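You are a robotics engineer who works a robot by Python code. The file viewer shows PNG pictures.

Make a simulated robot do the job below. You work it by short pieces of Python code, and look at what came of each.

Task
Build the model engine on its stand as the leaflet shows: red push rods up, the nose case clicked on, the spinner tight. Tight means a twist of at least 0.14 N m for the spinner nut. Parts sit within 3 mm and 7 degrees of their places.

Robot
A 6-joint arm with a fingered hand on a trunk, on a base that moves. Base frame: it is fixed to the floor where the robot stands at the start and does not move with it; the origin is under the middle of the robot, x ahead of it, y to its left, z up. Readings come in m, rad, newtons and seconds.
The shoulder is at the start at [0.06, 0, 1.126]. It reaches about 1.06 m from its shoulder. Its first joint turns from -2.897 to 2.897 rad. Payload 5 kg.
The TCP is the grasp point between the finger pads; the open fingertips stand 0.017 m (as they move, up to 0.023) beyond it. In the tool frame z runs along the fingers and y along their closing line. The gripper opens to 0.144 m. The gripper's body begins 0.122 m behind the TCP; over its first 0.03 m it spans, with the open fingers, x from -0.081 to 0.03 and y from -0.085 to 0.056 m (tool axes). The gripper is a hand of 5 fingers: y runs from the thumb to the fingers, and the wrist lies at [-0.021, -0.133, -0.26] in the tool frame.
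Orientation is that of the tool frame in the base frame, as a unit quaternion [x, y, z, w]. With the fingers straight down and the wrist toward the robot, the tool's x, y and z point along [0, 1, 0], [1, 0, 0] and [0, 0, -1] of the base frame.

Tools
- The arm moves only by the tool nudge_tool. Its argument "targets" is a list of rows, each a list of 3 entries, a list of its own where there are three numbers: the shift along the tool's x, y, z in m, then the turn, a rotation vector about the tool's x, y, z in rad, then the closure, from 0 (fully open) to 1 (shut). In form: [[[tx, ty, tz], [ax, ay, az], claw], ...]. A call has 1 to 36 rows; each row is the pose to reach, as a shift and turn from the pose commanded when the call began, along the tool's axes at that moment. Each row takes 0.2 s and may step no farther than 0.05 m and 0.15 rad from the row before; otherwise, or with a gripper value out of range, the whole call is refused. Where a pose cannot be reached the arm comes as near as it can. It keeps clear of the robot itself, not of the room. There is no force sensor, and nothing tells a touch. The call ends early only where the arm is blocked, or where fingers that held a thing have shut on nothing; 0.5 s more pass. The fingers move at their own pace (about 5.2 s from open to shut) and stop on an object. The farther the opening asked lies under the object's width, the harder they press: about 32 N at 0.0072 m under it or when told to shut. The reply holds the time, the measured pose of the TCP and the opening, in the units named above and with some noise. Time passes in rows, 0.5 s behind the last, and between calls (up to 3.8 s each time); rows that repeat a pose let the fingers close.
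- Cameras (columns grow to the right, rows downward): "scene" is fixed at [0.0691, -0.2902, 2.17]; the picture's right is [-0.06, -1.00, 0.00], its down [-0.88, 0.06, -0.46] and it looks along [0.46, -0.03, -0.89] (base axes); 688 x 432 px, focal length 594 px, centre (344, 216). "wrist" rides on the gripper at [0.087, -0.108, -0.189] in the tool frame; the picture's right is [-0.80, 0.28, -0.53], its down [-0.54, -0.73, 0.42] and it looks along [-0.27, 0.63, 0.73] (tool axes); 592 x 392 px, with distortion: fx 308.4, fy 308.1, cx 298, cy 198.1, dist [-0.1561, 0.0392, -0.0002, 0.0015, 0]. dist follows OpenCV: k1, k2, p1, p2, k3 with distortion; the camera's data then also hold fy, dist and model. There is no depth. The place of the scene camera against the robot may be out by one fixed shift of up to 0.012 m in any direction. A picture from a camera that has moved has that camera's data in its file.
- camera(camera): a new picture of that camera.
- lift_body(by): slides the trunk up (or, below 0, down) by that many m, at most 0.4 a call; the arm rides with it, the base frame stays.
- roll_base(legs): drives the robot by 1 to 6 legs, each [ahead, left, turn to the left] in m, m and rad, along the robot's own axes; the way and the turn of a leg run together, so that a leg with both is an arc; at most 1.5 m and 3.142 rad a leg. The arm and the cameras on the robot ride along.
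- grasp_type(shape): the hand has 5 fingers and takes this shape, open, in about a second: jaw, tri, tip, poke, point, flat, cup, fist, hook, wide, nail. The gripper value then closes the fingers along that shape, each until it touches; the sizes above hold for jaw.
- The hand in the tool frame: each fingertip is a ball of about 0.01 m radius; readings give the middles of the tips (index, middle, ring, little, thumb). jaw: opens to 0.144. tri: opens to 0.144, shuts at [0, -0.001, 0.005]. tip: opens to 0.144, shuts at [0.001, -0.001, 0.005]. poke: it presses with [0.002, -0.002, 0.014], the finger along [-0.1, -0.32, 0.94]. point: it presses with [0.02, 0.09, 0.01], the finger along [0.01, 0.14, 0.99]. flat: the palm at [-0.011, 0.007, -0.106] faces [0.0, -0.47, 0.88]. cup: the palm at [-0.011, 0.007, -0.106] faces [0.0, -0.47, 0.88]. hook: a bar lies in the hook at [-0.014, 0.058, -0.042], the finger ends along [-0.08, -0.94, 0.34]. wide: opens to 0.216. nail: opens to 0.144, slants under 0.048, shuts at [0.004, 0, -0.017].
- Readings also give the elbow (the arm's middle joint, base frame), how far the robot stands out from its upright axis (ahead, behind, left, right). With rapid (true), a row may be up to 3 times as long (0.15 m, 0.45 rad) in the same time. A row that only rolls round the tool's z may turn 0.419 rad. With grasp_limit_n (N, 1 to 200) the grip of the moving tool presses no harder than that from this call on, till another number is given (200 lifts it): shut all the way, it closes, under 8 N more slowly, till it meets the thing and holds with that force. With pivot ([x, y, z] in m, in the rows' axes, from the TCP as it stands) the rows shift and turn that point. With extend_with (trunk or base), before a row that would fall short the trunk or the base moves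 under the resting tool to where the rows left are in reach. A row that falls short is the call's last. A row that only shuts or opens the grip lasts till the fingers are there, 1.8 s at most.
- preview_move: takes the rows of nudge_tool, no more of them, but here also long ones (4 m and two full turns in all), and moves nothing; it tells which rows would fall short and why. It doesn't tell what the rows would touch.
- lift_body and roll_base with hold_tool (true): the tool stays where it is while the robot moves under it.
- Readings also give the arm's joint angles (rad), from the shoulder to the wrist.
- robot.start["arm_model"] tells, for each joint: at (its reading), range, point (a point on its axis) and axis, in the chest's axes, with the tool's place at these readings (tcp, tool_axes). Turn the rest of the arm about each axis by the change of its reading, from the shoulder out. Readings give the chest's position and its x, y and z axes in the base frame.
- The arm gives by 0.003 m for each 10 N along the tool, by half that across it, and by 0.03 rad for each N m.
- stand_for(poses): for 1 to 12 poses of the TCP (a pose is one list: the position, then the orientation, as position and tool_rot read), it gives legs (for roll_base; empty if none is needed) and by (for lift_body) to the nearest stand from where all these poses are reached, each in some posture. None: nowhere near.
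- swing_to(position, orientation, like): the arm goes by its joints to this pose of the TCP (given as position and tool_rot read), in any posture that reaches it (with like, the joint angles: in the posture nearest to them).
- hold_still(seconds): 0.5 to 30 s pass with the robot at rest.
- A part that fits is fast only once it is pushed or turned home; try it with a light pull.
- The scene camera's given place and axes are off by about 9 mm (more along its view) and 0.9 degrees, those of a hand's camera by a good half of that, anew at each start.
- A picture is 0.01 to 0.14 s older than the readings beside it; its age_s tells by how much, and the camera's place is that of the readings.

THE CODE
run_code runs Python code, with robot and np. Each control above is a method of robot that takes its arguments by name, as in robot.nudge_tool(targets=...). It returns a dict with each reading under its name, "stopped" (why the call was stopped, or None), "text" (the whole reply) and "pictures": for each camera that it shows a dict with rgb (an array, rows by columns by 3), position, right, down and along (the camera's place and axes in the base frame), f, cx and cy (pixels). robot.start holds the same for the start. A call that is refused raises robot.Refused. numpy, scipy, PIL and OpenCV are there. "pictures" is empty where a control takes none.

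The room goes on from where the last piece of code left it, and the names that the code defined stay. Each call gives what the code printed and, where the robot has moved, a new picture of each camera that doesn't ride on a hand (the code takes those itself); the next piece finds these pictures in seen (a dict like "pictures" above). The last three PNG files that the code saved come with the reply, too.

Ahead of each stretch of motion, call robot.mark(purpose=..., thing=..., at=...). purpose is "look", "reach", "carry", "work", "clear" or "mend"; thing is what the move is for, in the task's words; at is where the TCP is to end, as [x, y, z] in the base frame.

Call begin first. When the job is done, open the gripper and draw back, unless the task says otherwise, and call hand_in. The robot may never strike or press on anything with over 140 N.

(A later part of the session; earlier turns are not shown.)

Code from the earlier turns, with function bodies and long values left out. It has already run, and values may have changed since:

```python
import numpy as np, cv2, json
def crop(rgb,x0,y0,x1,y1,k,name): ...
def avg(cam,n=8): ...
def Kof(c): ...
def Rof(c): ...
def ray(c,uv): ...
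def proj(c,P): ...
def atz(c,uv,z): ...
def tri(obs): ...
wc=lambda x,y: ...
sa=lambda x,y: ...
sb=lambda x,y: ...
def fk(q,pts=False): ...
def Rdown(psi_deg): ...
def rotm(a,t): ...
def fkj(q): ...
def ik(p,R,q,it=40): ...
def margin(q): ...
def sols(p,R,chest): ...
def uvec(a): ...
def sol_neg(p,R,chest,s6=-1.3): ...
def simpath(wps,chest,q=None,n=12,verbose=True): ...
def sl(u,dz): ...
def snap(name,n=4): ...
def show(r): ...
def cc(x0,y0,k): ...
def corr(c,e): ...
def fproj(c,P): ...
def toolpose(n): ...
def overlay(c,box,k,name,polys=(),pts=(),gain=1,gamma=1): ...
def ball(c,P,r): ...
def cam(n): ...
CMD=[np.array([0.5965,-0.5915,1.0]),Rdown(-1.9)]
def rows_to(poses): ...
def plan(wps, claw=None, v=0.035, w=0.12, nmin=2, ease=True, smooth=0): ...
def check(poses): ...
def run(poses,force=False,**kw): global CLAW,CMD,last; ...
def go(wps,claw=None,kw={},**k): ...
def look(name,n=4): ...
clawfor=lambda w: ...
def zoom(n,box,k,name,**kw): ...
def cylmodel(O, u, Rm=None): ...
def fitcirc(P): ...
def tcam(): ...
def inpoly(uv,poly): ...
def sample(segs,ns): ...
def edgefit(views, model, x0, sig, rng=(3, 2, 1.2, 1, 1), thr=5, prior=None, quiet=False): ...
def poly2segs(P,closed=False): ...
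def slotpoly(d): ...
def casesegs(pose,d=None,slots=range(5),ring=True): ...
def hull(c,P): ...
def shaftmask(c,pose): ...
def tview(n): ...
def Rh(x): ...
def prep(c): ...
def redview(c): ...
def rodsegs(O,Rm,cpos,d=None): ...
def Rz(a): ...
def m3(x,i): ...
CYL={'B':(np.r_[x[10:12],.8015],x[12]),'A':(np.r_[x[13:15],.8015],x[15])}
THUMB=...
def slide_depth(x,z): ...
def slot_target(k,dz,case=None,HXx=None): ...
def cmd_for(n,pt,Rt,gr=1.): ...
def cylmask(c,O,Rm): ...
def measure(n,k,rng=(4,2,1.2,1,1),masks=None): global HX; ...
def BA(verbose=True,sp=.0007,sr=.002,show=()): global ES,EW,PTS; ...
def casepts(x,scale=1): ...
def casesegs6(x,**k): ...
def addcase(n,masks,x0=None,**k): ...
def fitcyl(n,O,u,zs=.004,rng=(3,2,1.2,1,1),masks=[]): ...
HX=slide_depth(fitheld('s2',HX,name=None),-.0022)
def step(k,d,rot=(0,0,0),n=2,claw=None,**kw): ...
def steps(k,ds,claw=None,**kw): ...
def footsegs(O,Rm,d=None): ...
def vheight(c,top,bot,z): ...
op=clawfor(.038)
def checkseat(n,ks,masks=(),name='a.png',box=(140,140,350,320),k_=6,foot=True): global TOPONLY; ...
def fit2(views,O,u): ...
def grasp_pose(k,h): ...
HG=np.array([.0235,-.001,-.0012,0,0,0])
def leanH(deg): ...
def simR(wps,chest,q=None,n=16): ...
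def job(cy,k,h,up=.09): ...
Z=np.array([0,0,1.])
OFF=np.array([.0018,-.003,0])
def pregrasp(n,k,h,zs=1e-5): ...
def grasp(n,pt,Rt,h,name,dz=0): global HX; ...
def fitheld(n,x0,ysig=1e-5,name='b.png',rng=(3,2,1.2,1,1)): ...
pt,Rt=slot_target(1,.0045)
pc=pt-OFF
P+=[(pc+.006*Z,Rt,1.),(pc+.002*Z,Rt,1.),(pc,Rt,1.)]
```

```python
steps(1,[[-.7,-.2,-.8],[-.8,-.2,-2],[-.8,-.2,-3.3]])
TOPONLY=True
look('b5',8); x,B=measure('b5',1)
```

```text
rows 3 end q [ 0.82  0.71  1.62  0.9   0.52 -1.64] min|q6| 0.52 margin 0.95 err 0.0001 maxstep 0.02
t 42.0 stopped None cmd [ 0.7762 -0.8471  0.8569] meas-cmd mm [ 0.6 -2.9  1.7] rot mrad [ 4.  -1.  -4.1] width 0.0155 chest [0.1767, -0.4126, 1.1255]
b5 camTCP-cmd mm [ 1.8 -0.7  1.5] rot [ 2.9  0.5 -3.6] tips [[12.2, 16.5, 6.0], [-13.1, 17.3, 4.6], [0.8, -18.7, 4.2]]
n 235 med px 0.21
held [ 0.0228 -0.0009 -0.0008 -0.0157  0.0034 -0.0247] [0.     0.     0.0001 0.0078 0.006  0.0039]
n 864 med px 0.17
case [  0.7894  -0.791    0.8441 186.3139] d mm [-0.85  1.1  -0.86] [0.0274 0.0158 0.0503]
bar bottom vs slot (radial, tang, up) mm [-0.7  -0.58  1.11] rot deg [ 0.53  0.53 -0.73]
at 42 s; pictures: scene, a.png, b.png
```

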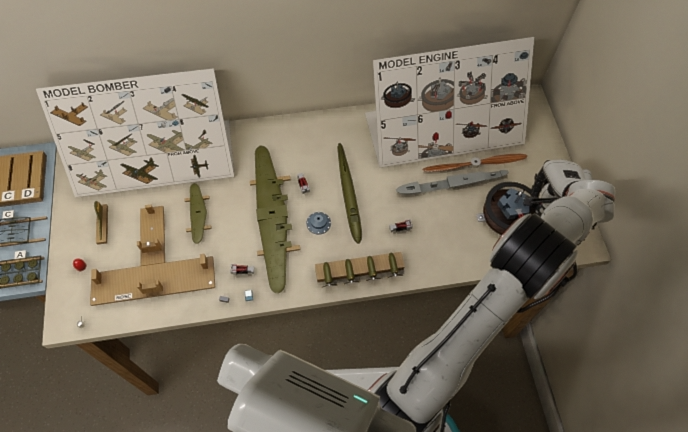

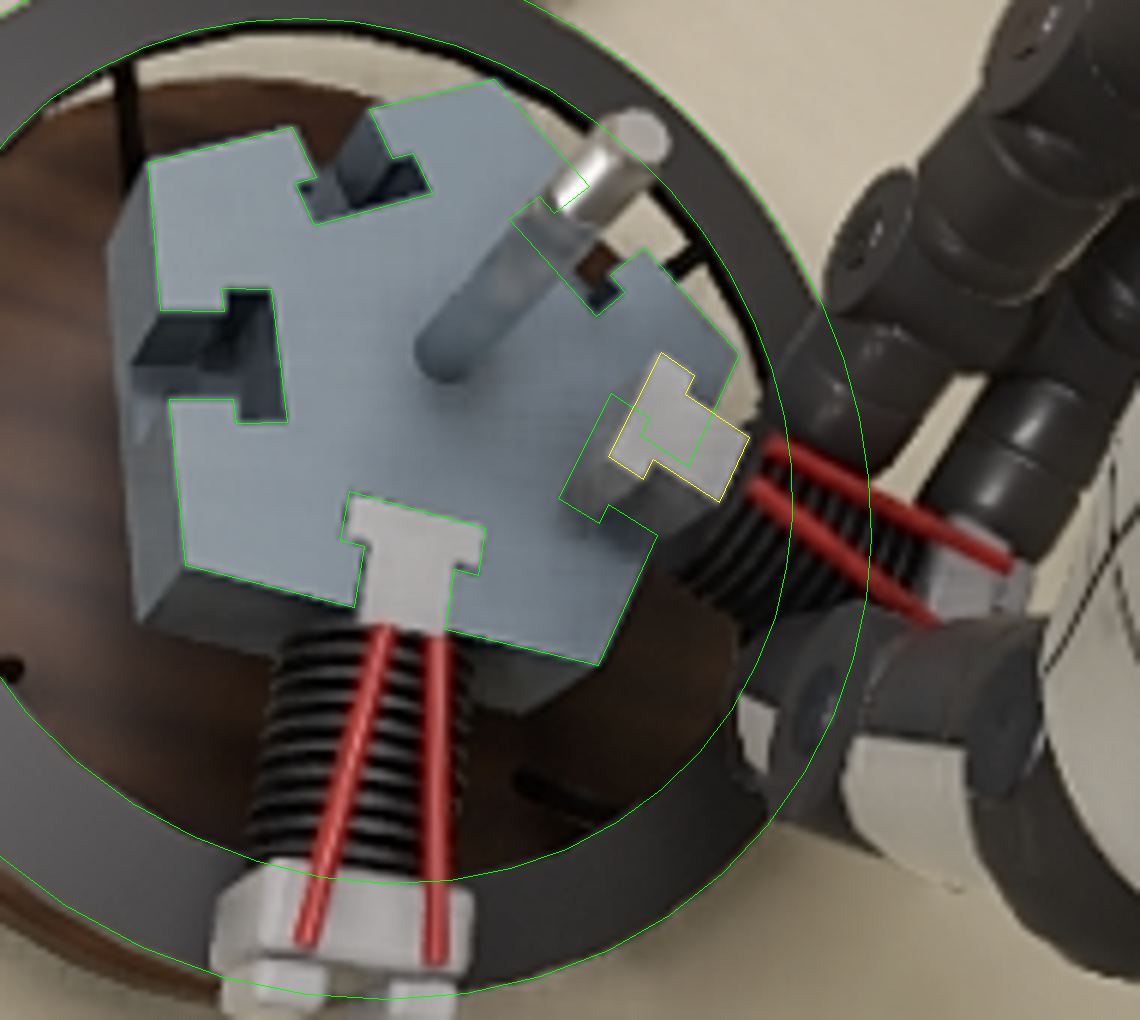

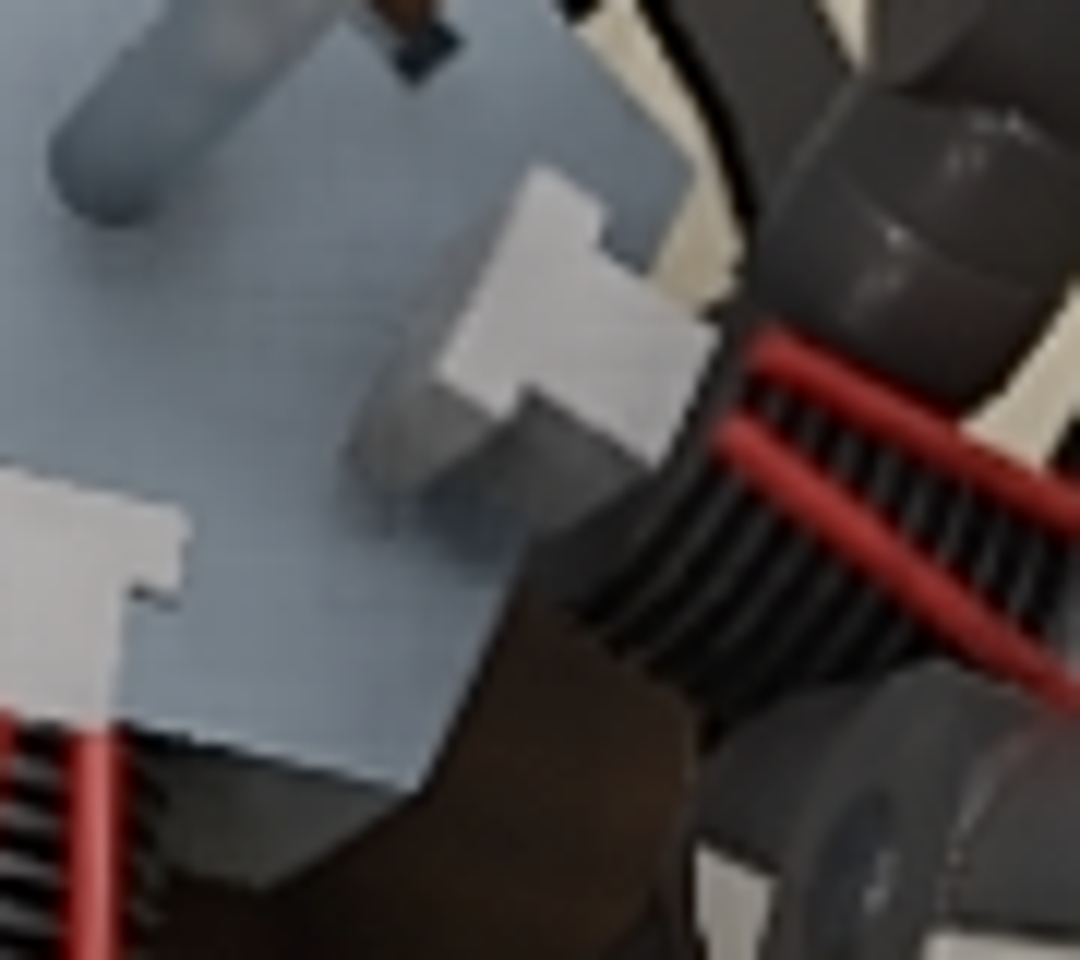

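```python
steps(1,[[.3,.1,.7],[.6,.2,.7]])
look('b6',8); x,B=measure('b6',1)
```

```text
rows 2 end q [ 0.82  0.71  1.61  0.89  0.52 -1.64] min|q6| 0.52 margin 0.95 err 0.0000 maxstep 0.01
t 42.7 stopped None cmd [ 0.7762 -0.8478  0.8576] meas-cmd mm [-0.2 -1.6  1.8] rot mrad [ 4.2  1.8 -4.1] width 0.0155 chest [0.1768, -0.4126, 1.1254]
b6 camTCP-cmd mm [ 1.  -2.1  0. ] rot [-0.4  1.6 -3. ] tips [[12.2, 16.5, 6.0], [-13.1, 17.3, 4.6], [0.8, -18.7, 4.2]]
n 234 med px 0.19
held [ 0.0232 -0.0009 -0.0008 -0.0175 -0.0004 -0.0341] [0.     0.     0.0001 0.0078 0.0058 0.0039]
n 861 med px 0.18
case [  0.7888  -0.7926   0.8449 186.3913] d mm [-1.43 -0.49 -0.15] [0.0276 0.0161 0.0502]
bar bottom vs slot (radial, tang, up) mm [-0.53 -0.51 -0.52] rot deg [ 0.4   0.13 -1.31]
at 43 s; pictures: scene, a.png, b.png
```

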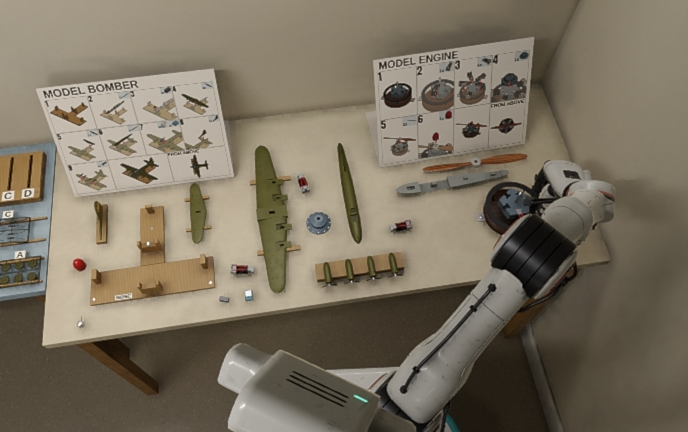

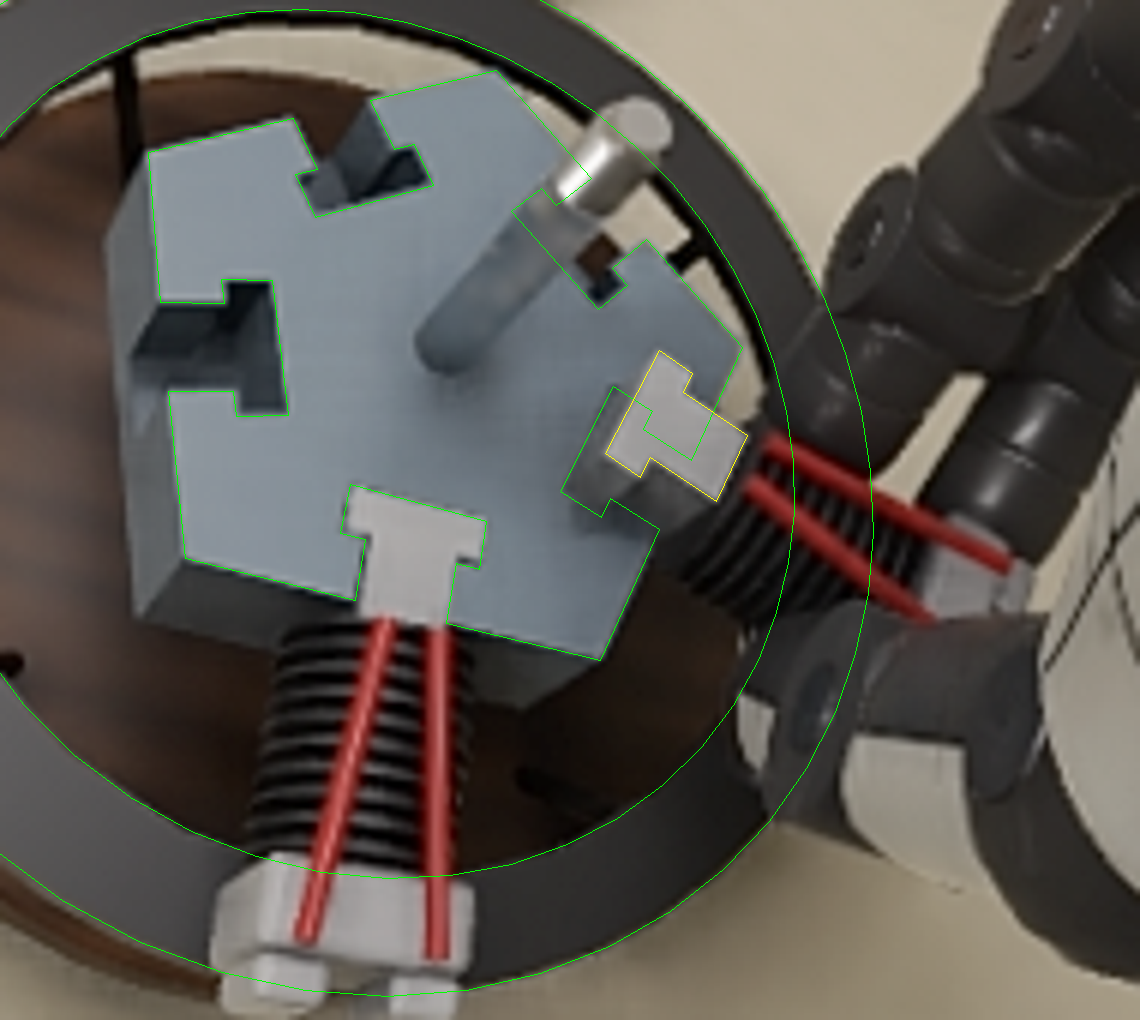

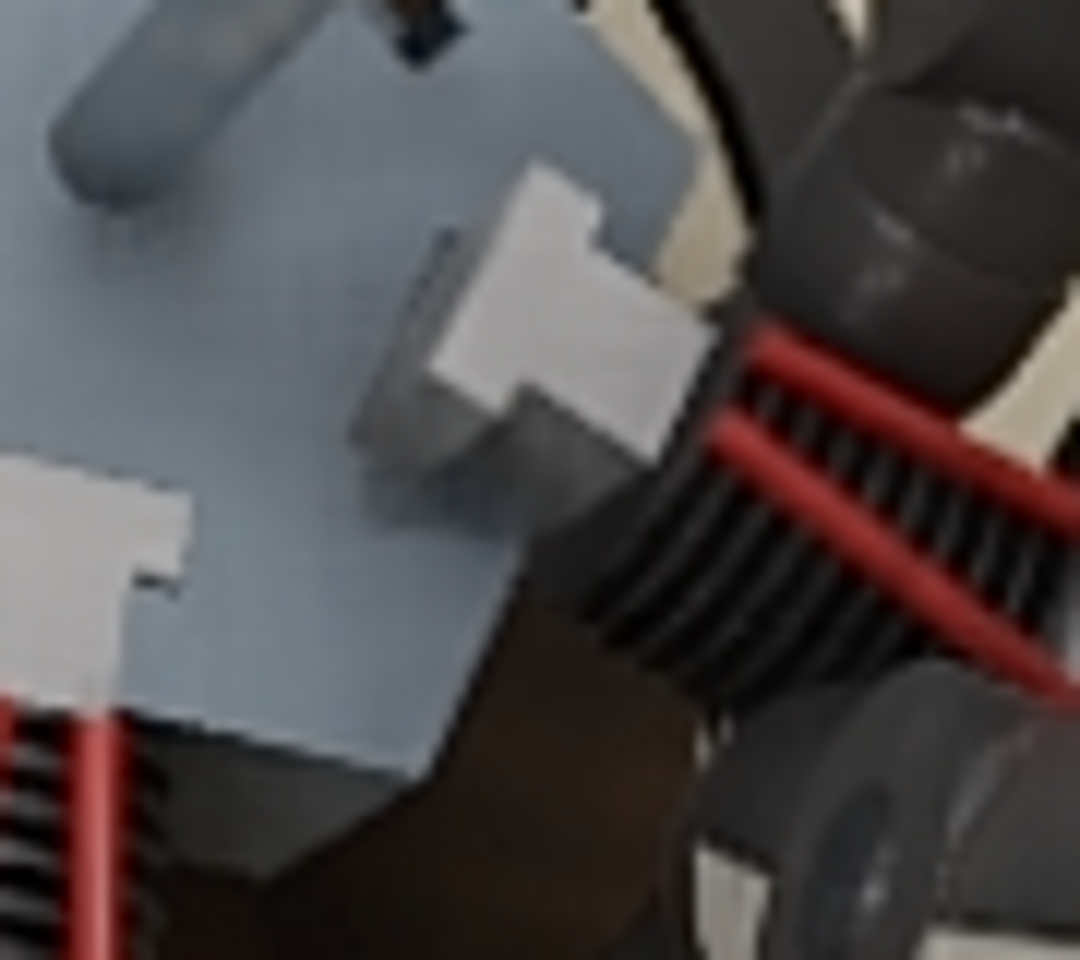

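```python
steps(1,[[.2,.4,-1.5],[.2,.5,-4],[.2,.5,-7],[.2,.5,-10],[.2,.5,-12.5],[.2,.5,-14.3]])
look('b7',8); x,B=measure('b7',1)
```

```text
rows 6 end q [ 0.82  0.74  1.61  0.94  0.51 -1.68] min|q6| 0.51 margin 0.95 err 0.0001 maxstep 0.02
t 44.2 stopped None cmd [ 0.7767 -0.8481  0.8433] meas-cmd mm [-0.8 -2.5  1. ] rot mrad [ 4.2  1.8 -4.1] width 0.0157 chest [0.1767, -0.4126, 1.1255]
b7 camTCP-cmd mm [ 0.2 -1.9  1.2] rot [ 2.2  0.3 -2.8] tips [[12.2, 16.5, 6.0], [-13.1, 17.3, 4.6], [0.6, -20.0, 4.6]]
n 226 med px 0.26
held [ 0.0226 -0.0009  0.0001 -0.0371 -0.0065 -0.0313] [0.0001 0.     0.0001 0.0079 0.0063 0.0042]
n 880 med px 0.18
case [  0.7877  -0.7925   0.8446 186.3261] d mm [-2.48 -0.37 -0.36] [0.0266 0.0148 0.0462]
bar bottom vs slot (radial, tang, up) mm [  0.27  -0.12 -14.25] rot deg [-0.68 -0.08 -1.08]
at 44 s; pictures: scene, a.png, b.png
```

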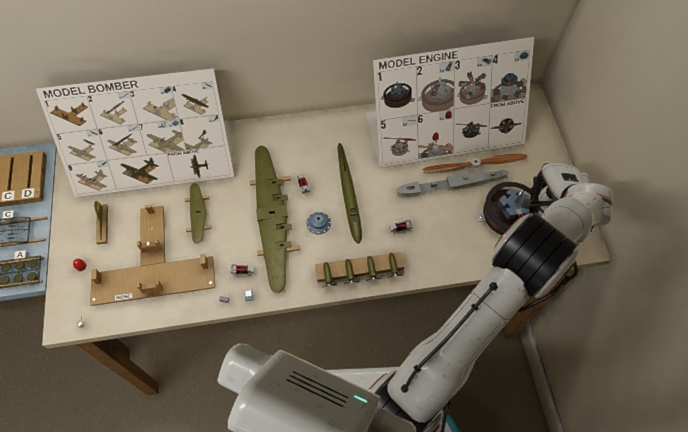

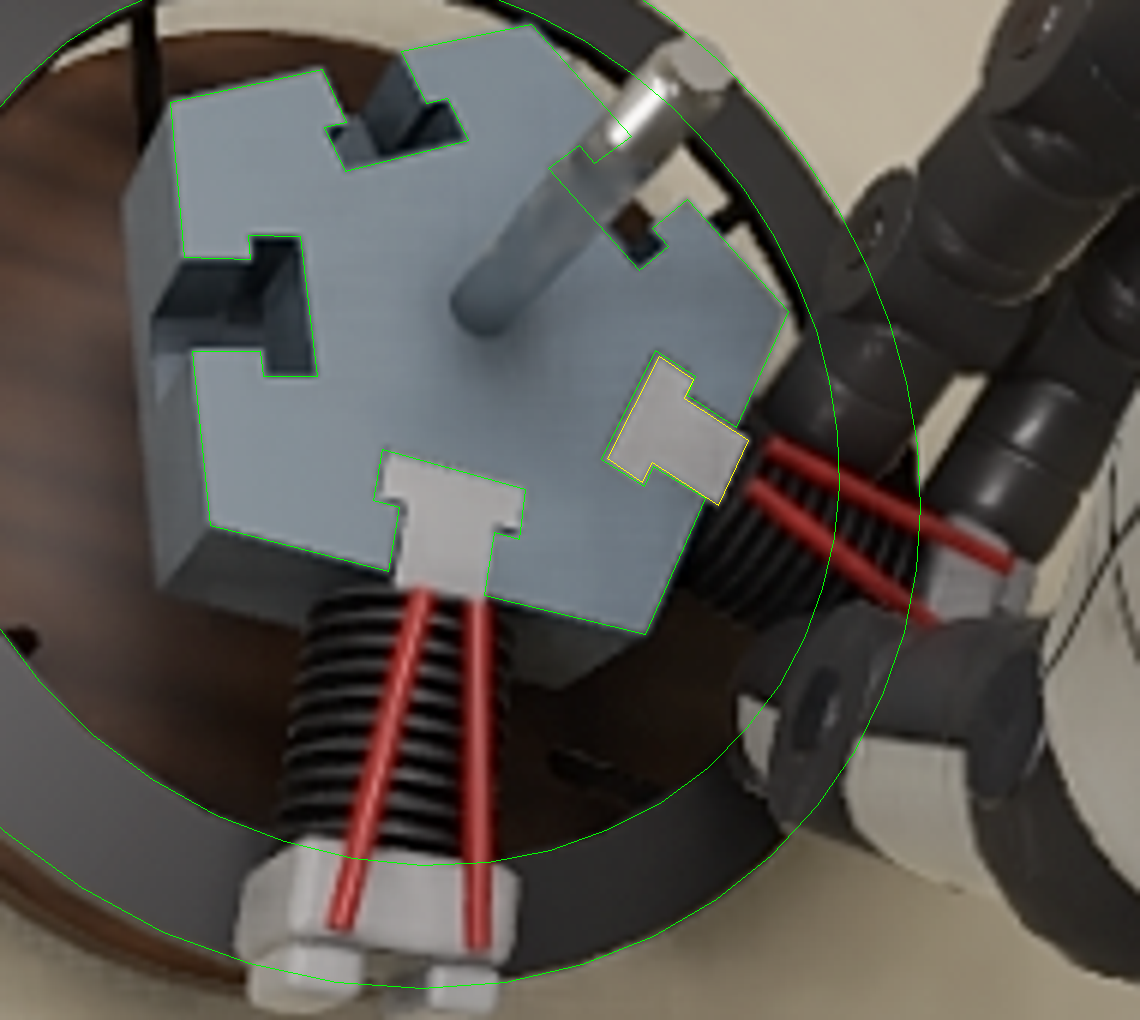

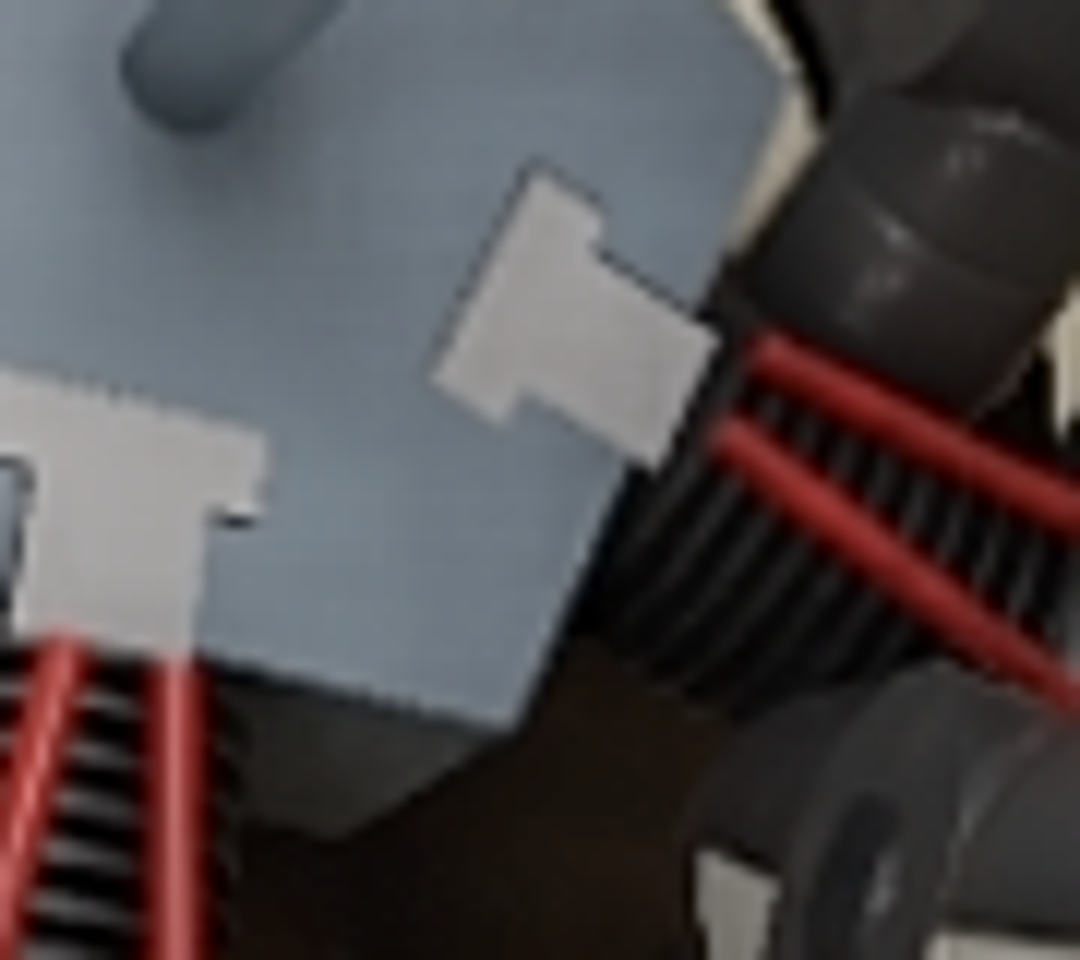

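```python
TOPONLY=False; FILLED=[0,1]
x=fit2(['v2','v1'],*CYL['E']); print(x); CYL['E']=(x[:3],x[3])
print('stubs',[atz(cam('S'),sa(*u),.795) for u in [(526,392),(526,418),(500,305),(542,285)]])
robot.mark(purpose='clear',thing='second cylinder',at=(CMD[0]+[0,0,.08]).tolist())
p1=CMD[0]-.001*Z
run([(p1,CMD[1],1.),(p1,CMD[1],op)])
g,Rg=grasp_pose('E',HG); robot.mark(purpose='reach',thing='third cylinder',at=g.tolist())
P=plan([(CMD[0]+[0,0,.04],CMD[1]),(CMD[0]+[0,0,.115],CMD[1]),([.80,-.62,.97],-65),(g-OFF+[-.01,-.01,.12],Rg),(g-OFF+.03*Z,Rg)],smooth=1.2,v=.04)
run(P); c=look('e1',6); pt,Rt=pregrasp('e1','E',HG); crop(c['rgb'],0,0,592,392,2,'b.png')
```

```text
[   0.9117   -0.2437    0.7995 -162.7004]
stubs [array([ 0.861 , -0.2067,  0.795 ]), array([ 0.8479, -0.2066,  0.795 ]), array([ 0.9062, -0.1953,  0.795 ]), array([ 0.916 , -0.2141,  0.795 ])]
rows 2 end q [ 0.82  0.74  1.61  0.94  0.51 -1.68] min|q6| 0.51 margin 0.96 err 0.0001 maxstep 0.02
t 46.0 stopped None cmd [ 0.7767 -0.8481  0.8423] meas-cmd mm [-0.6 -1.   0.7] rot mrad [ 1.4  2.1 -4.2] width 0.0378 chest [0.1767, -0.4126, 1.1255]
rows 25 end q [-0.45  0.92  1.3  -1.09  1.35  1.72] min|q6| 0.29 margin 0.62 err 0.0002 maxstep 0.63
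t 52.4 stopped None cmd [ 0.8878 -0.2486  0.8283] meas-cmd mm [-0.1 -2.  -3.5] rot mrad [-1.7 -2.3 -0.9] width 0.0378 chest [0.1784, -0.4118, 1.1244]
e1 camTCP-cmd mm [ 0.7 -3.7 -5.5] rot [-3.  -2.9 -3.6] tips [[12.3, 29.5, 6.2], [-11.7, 28.9, 6.0], [0.7, -30.9, 4.9]]
cyl [   0.91     -0.244     0.7995 -165.2799] free z [   0.9096   -0.2474    0.7935 -164.9568]
to go mm [ -0.9   1.4 -24.5] deg [ 0.18  0.16 -2.37]
at 52 s; pictures: scene, a.png, b.png
```

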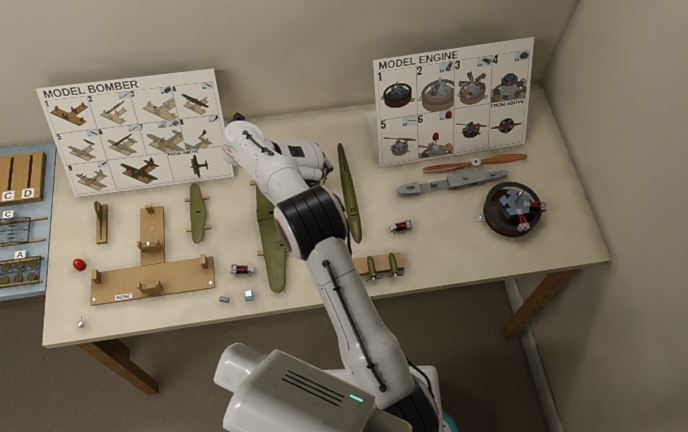

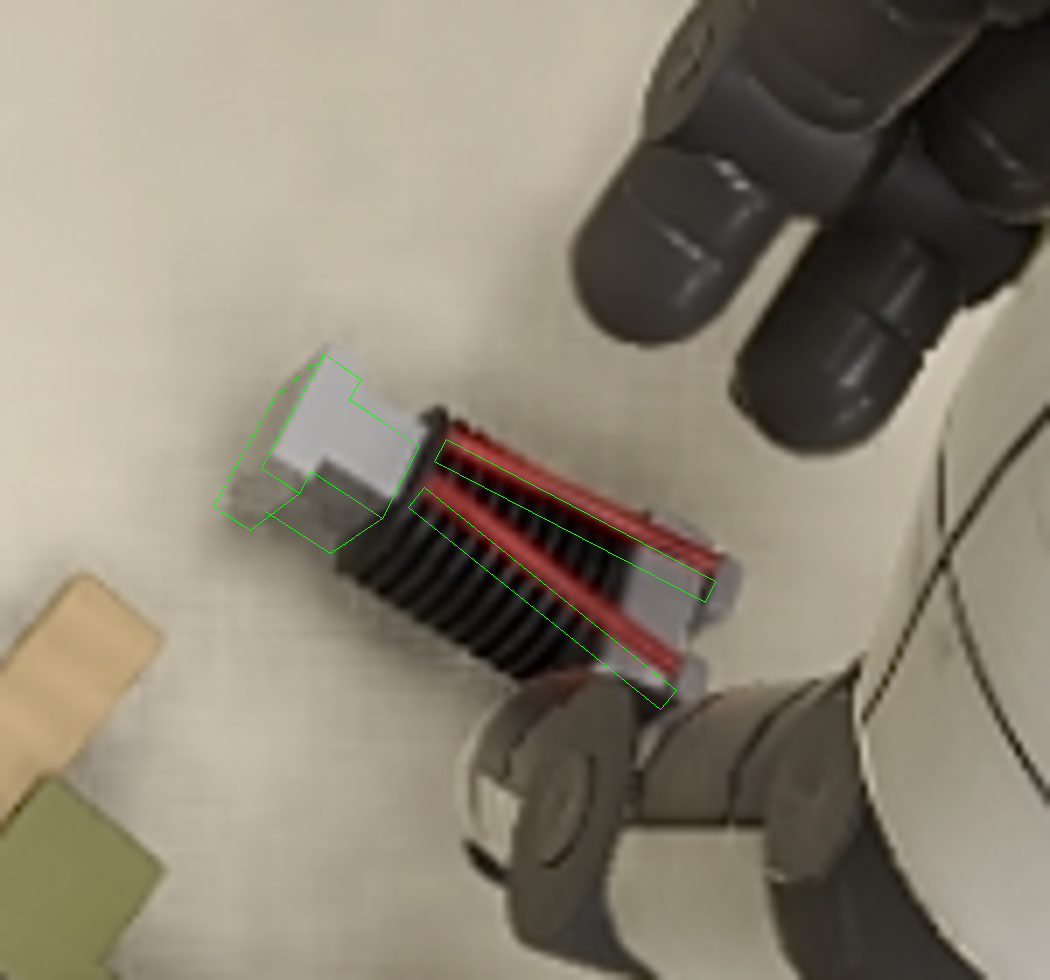

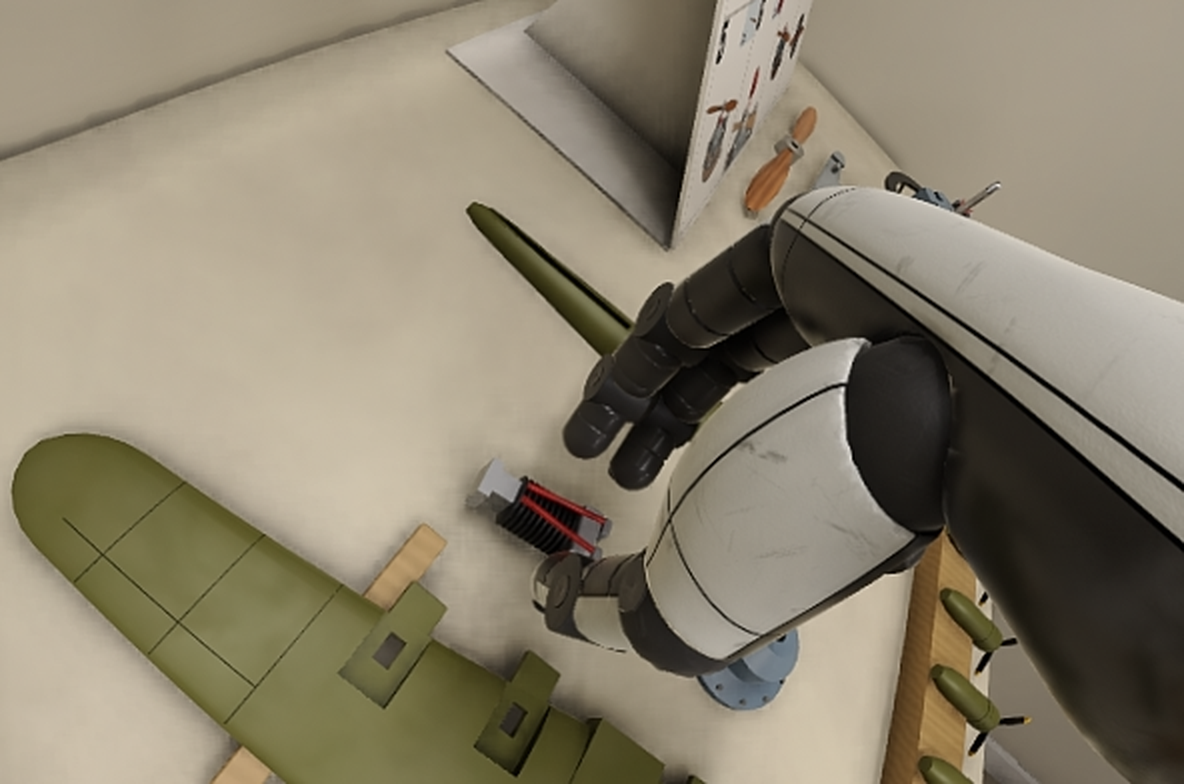

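```python
CYL['E']=(atz(cam('e1'),cc(200,180,7)(412,463),.7995),-164.5)
pt,Rt=pregrasp('e1','E',HG)
```

```text
cyl [   0.9106   -0.2465    0.7995 -163.3756] free z [   0.9105   -0.2473    0.7981 -163.309 ]
to go mm [ -0.1  -1.8 -24.5] deg [ 0.17  0.17 -0.47]
at 52 s; pictures: a.png
```

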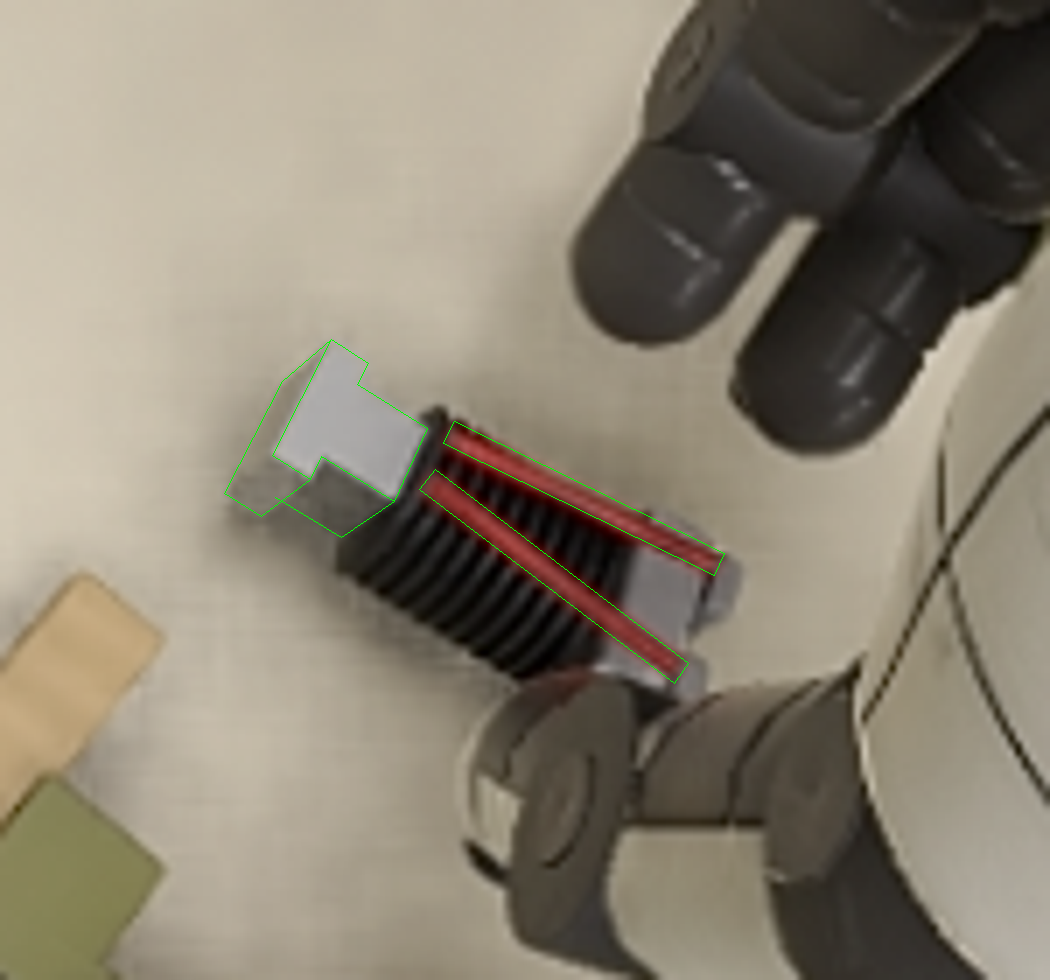

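```python
grasp('e1',pt+[0,-.0005,0],Rt,HG,'e2',dz=-.003)
```

```text
rows 7 end q [-0.45  0.96  1.3  -1.09  1.31  1.76] min|q6| 1.31 margin 1.10 err 0.0001 maxstep 0.01
t 55.6 stopped None cmd [ 0.8877 -0.2509  0.8008] meas-cmd mm [-0.5 -3.5 -2.1] rot mrad [-4.7 -5.1 -0.6] width 0.0156 chest [0.1784, -0.4118, 1.1244]
e2 camTCP-cmd mm [ 0.7 -3.4 -0.5] rot [-8.7 -3.4 -1.3] tips [[13.3, 16.1, 5.7], [-12.8, 17.3, 5.6], [-0.1, -21.3, 4.5]]
n 257 med px 0.20
held [ 0.0231 -0.0014  0.0001 -0.0062 -0.0039 -0.0035] [0.0001 0.0002 0.0004 0.0067 0.0047 0.0032]
n 256 med px 0.18
held [ 0.0232 -0.0014 -0.     -0.0099 -0.0043 -0.0039] [0.0001 0.0002 0.0004 0.0065 0.0047 0.0032]
O [ 0.9102 -0.2462  0.8003]
at 56 s; pictures: scene, b.png
```

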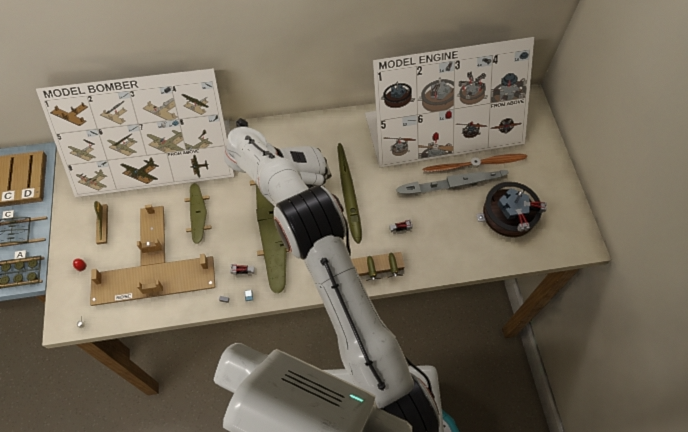

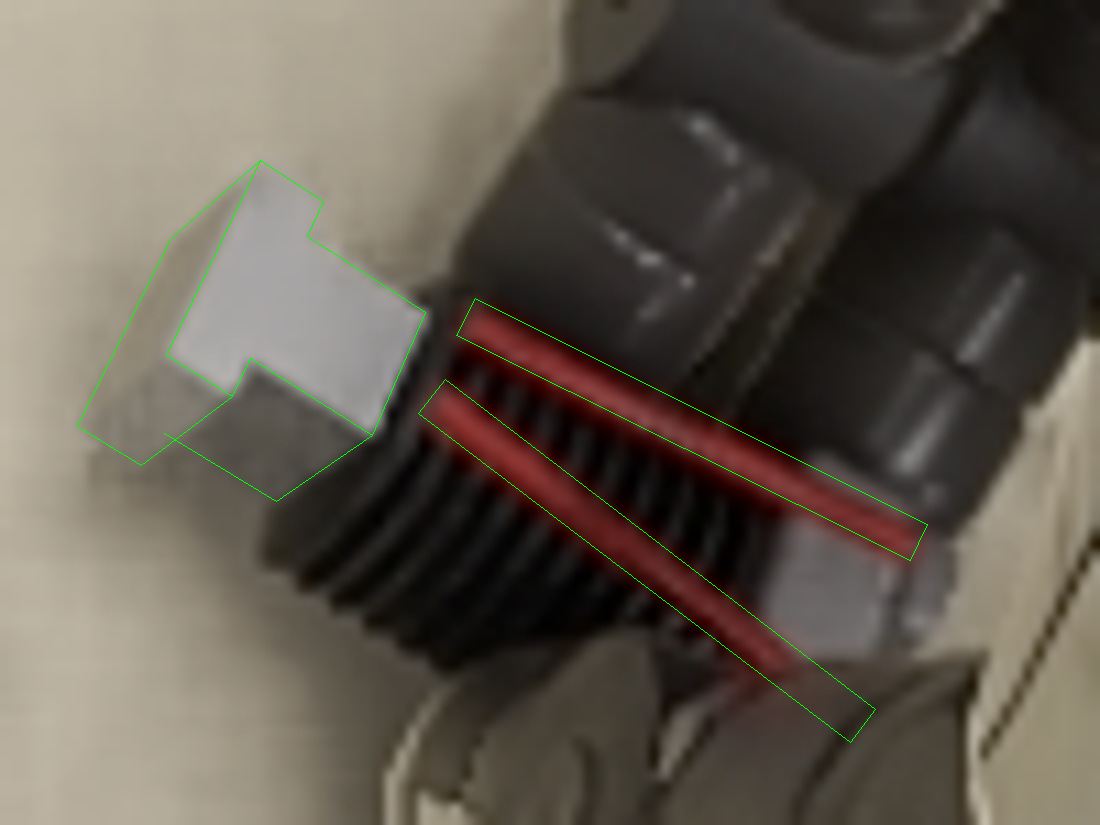

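```python
pt,Rt=slot_target(4,.005); robot.mark(purpose='carry',thing='third cylinder',at=(pt-.0195*Z).tolist())
pc=pt-[.001,-.003,0]
P=plan([(CMD[0]+.06*Z,CMD[1]),([.83,-.42,.92],-105),(pc+[-.003,.012,.055],Rt),(pc+.012*Z,Rt)],smooth=1.3,v=.04)
P+=[(pc+.006*Z,Rt,1.),(pc+.002*Z,Rt,1.),(pc,Rt,1.)]
run(P); look('e3',8); x,B=measure('e3',4)
```

```text
rows 21 end q [ 0.37  0.95  1.15 -1.04  1.86  1.89] min|q6| 1.31 margin 0.93 err 0.0002 maxstep 0.07
t 61.0 stopped None cmd [ 0.7636 -0.7361  0.864 ] meas-cmd mm [ 0.1 -3.   0.5] rot mrad [-3.8  0.4 -1.3] width 0.0146 chest [0.1781, -0.4129, 1.1258]
e3 camTCP-cmd mm [ 0.9 -4.5 -0.5] rot [-4.6 -0.5  0.1] tips [[13.3, 16.1, 5.7], [-12.8, 17.3, 5.6], [-0.1, -21.3, 4.5]]
n 237 med px 0.18
held [ 0.0228 -0.0014  0.0011 -0.0196 -0.014  -0.0034] [0.     0.     0.0001 0.0067 0.0054 0.0039]
n 755 med px 0.10
case [  0.7894  -0.7934   0.8451 186.3092] d mm [-0.78 -1.31  0.05] [0.0215 0.0188 0.0563]
bar bottom vs slot (radial, tang, up) mm [ 0.01 -0.6   3.37] rot deg [-0.47 -0.31  0.07]
at 61 s; pictures: scene, a.png, b.png
```

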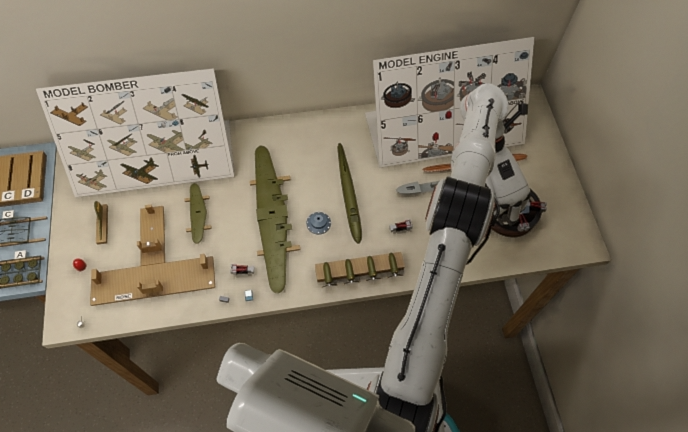

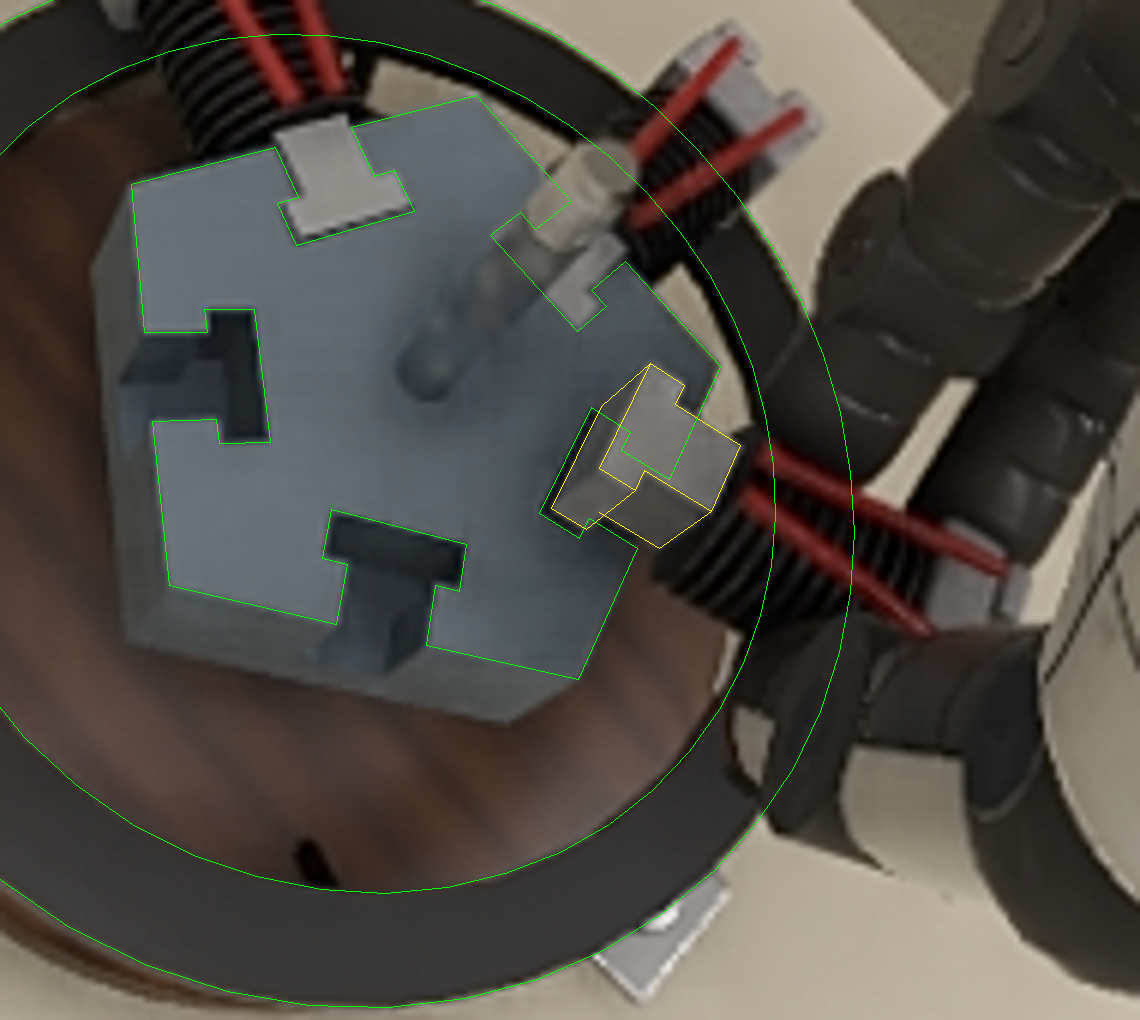

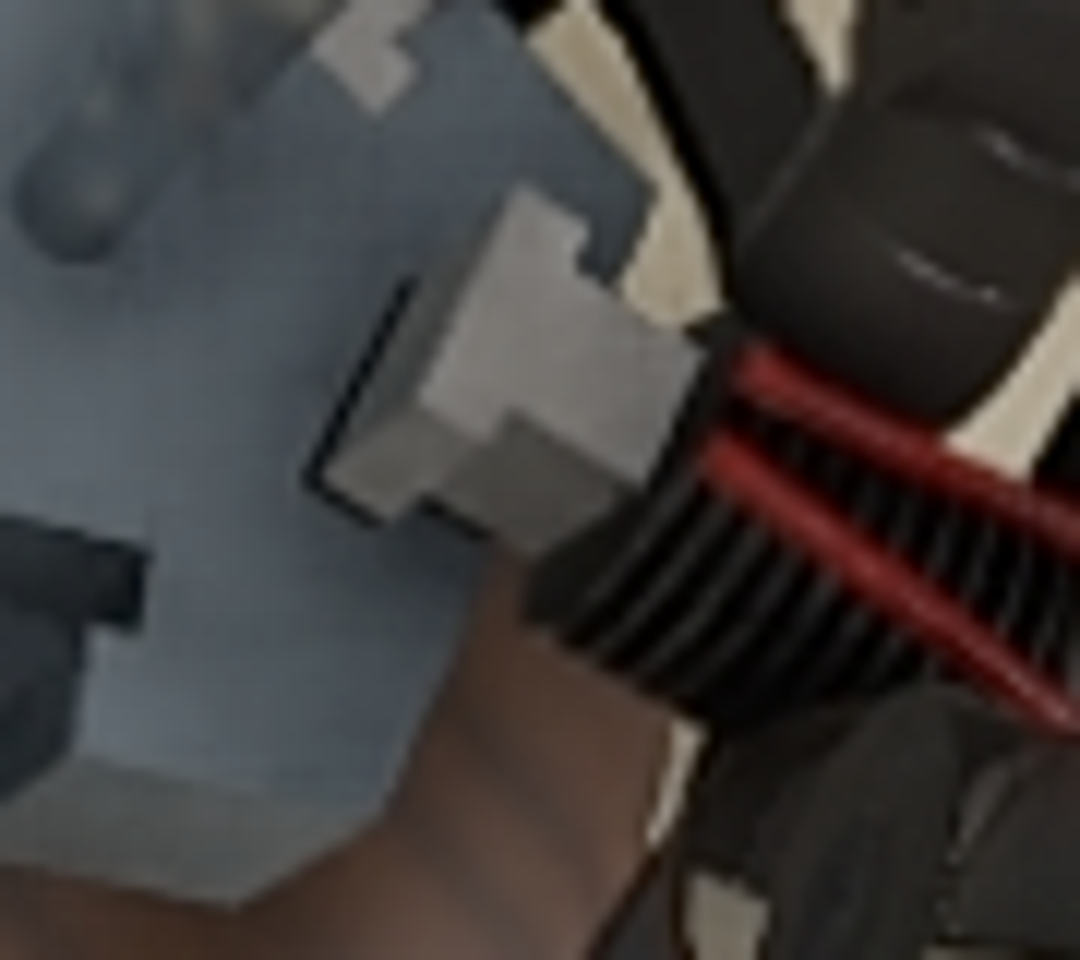

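```python
steps(4,[[.2,.6,-1.5],[.2,.6,-3.2],[.2,.6,-4.8]])
TOPONLY=True
look('e4',8); x,B=measure('e4',4)
```

```text
rows 3 end q [ 0.37  0.96  1.15 -1.04  1.85  1.9 ] min|q6| 1.85 margin 1.00 err 0.0000 maxstep 0.01
t 61.9 stopped None cmd [ 0.7629 -0.7362  0.8592] meas-cmd mm [ 0.3 -2.3  0.8] rot mrad [-3.8  0.4 -1.3] width 0.0146 chest [0.1781, -0.4129, 1.1257]
e4 camTCP-cmd mm [ 2.9 -4.1  1.3] rot [-3.3 -1.8 -0.6] tips [[13.3, 16.1, 5.7], [-12.8, 17.3, 5.6], [-0.1, -21.3, 4.5]]
n 186 med px 0.26
held [ 0.0229 -0.0014  0.0011  0.0566  0.0493  0.0324] [0.0001 0.     0.0001 0.0105 0.0062 0.0037]
n 752 med px 0.10
case [  0.7911  -0.7942   0.845  186.2991] d mm [ 0.88 -2.08 -0.01] [0.0216 0.0188 0.0569]
bar bottom vs slot (radial, tang, up) mm [ 0.11 -0.19  1.13] rot deg [3.79 3.28 2.1 ]
at 62 s; pictures: scene, a.png, b.png
```

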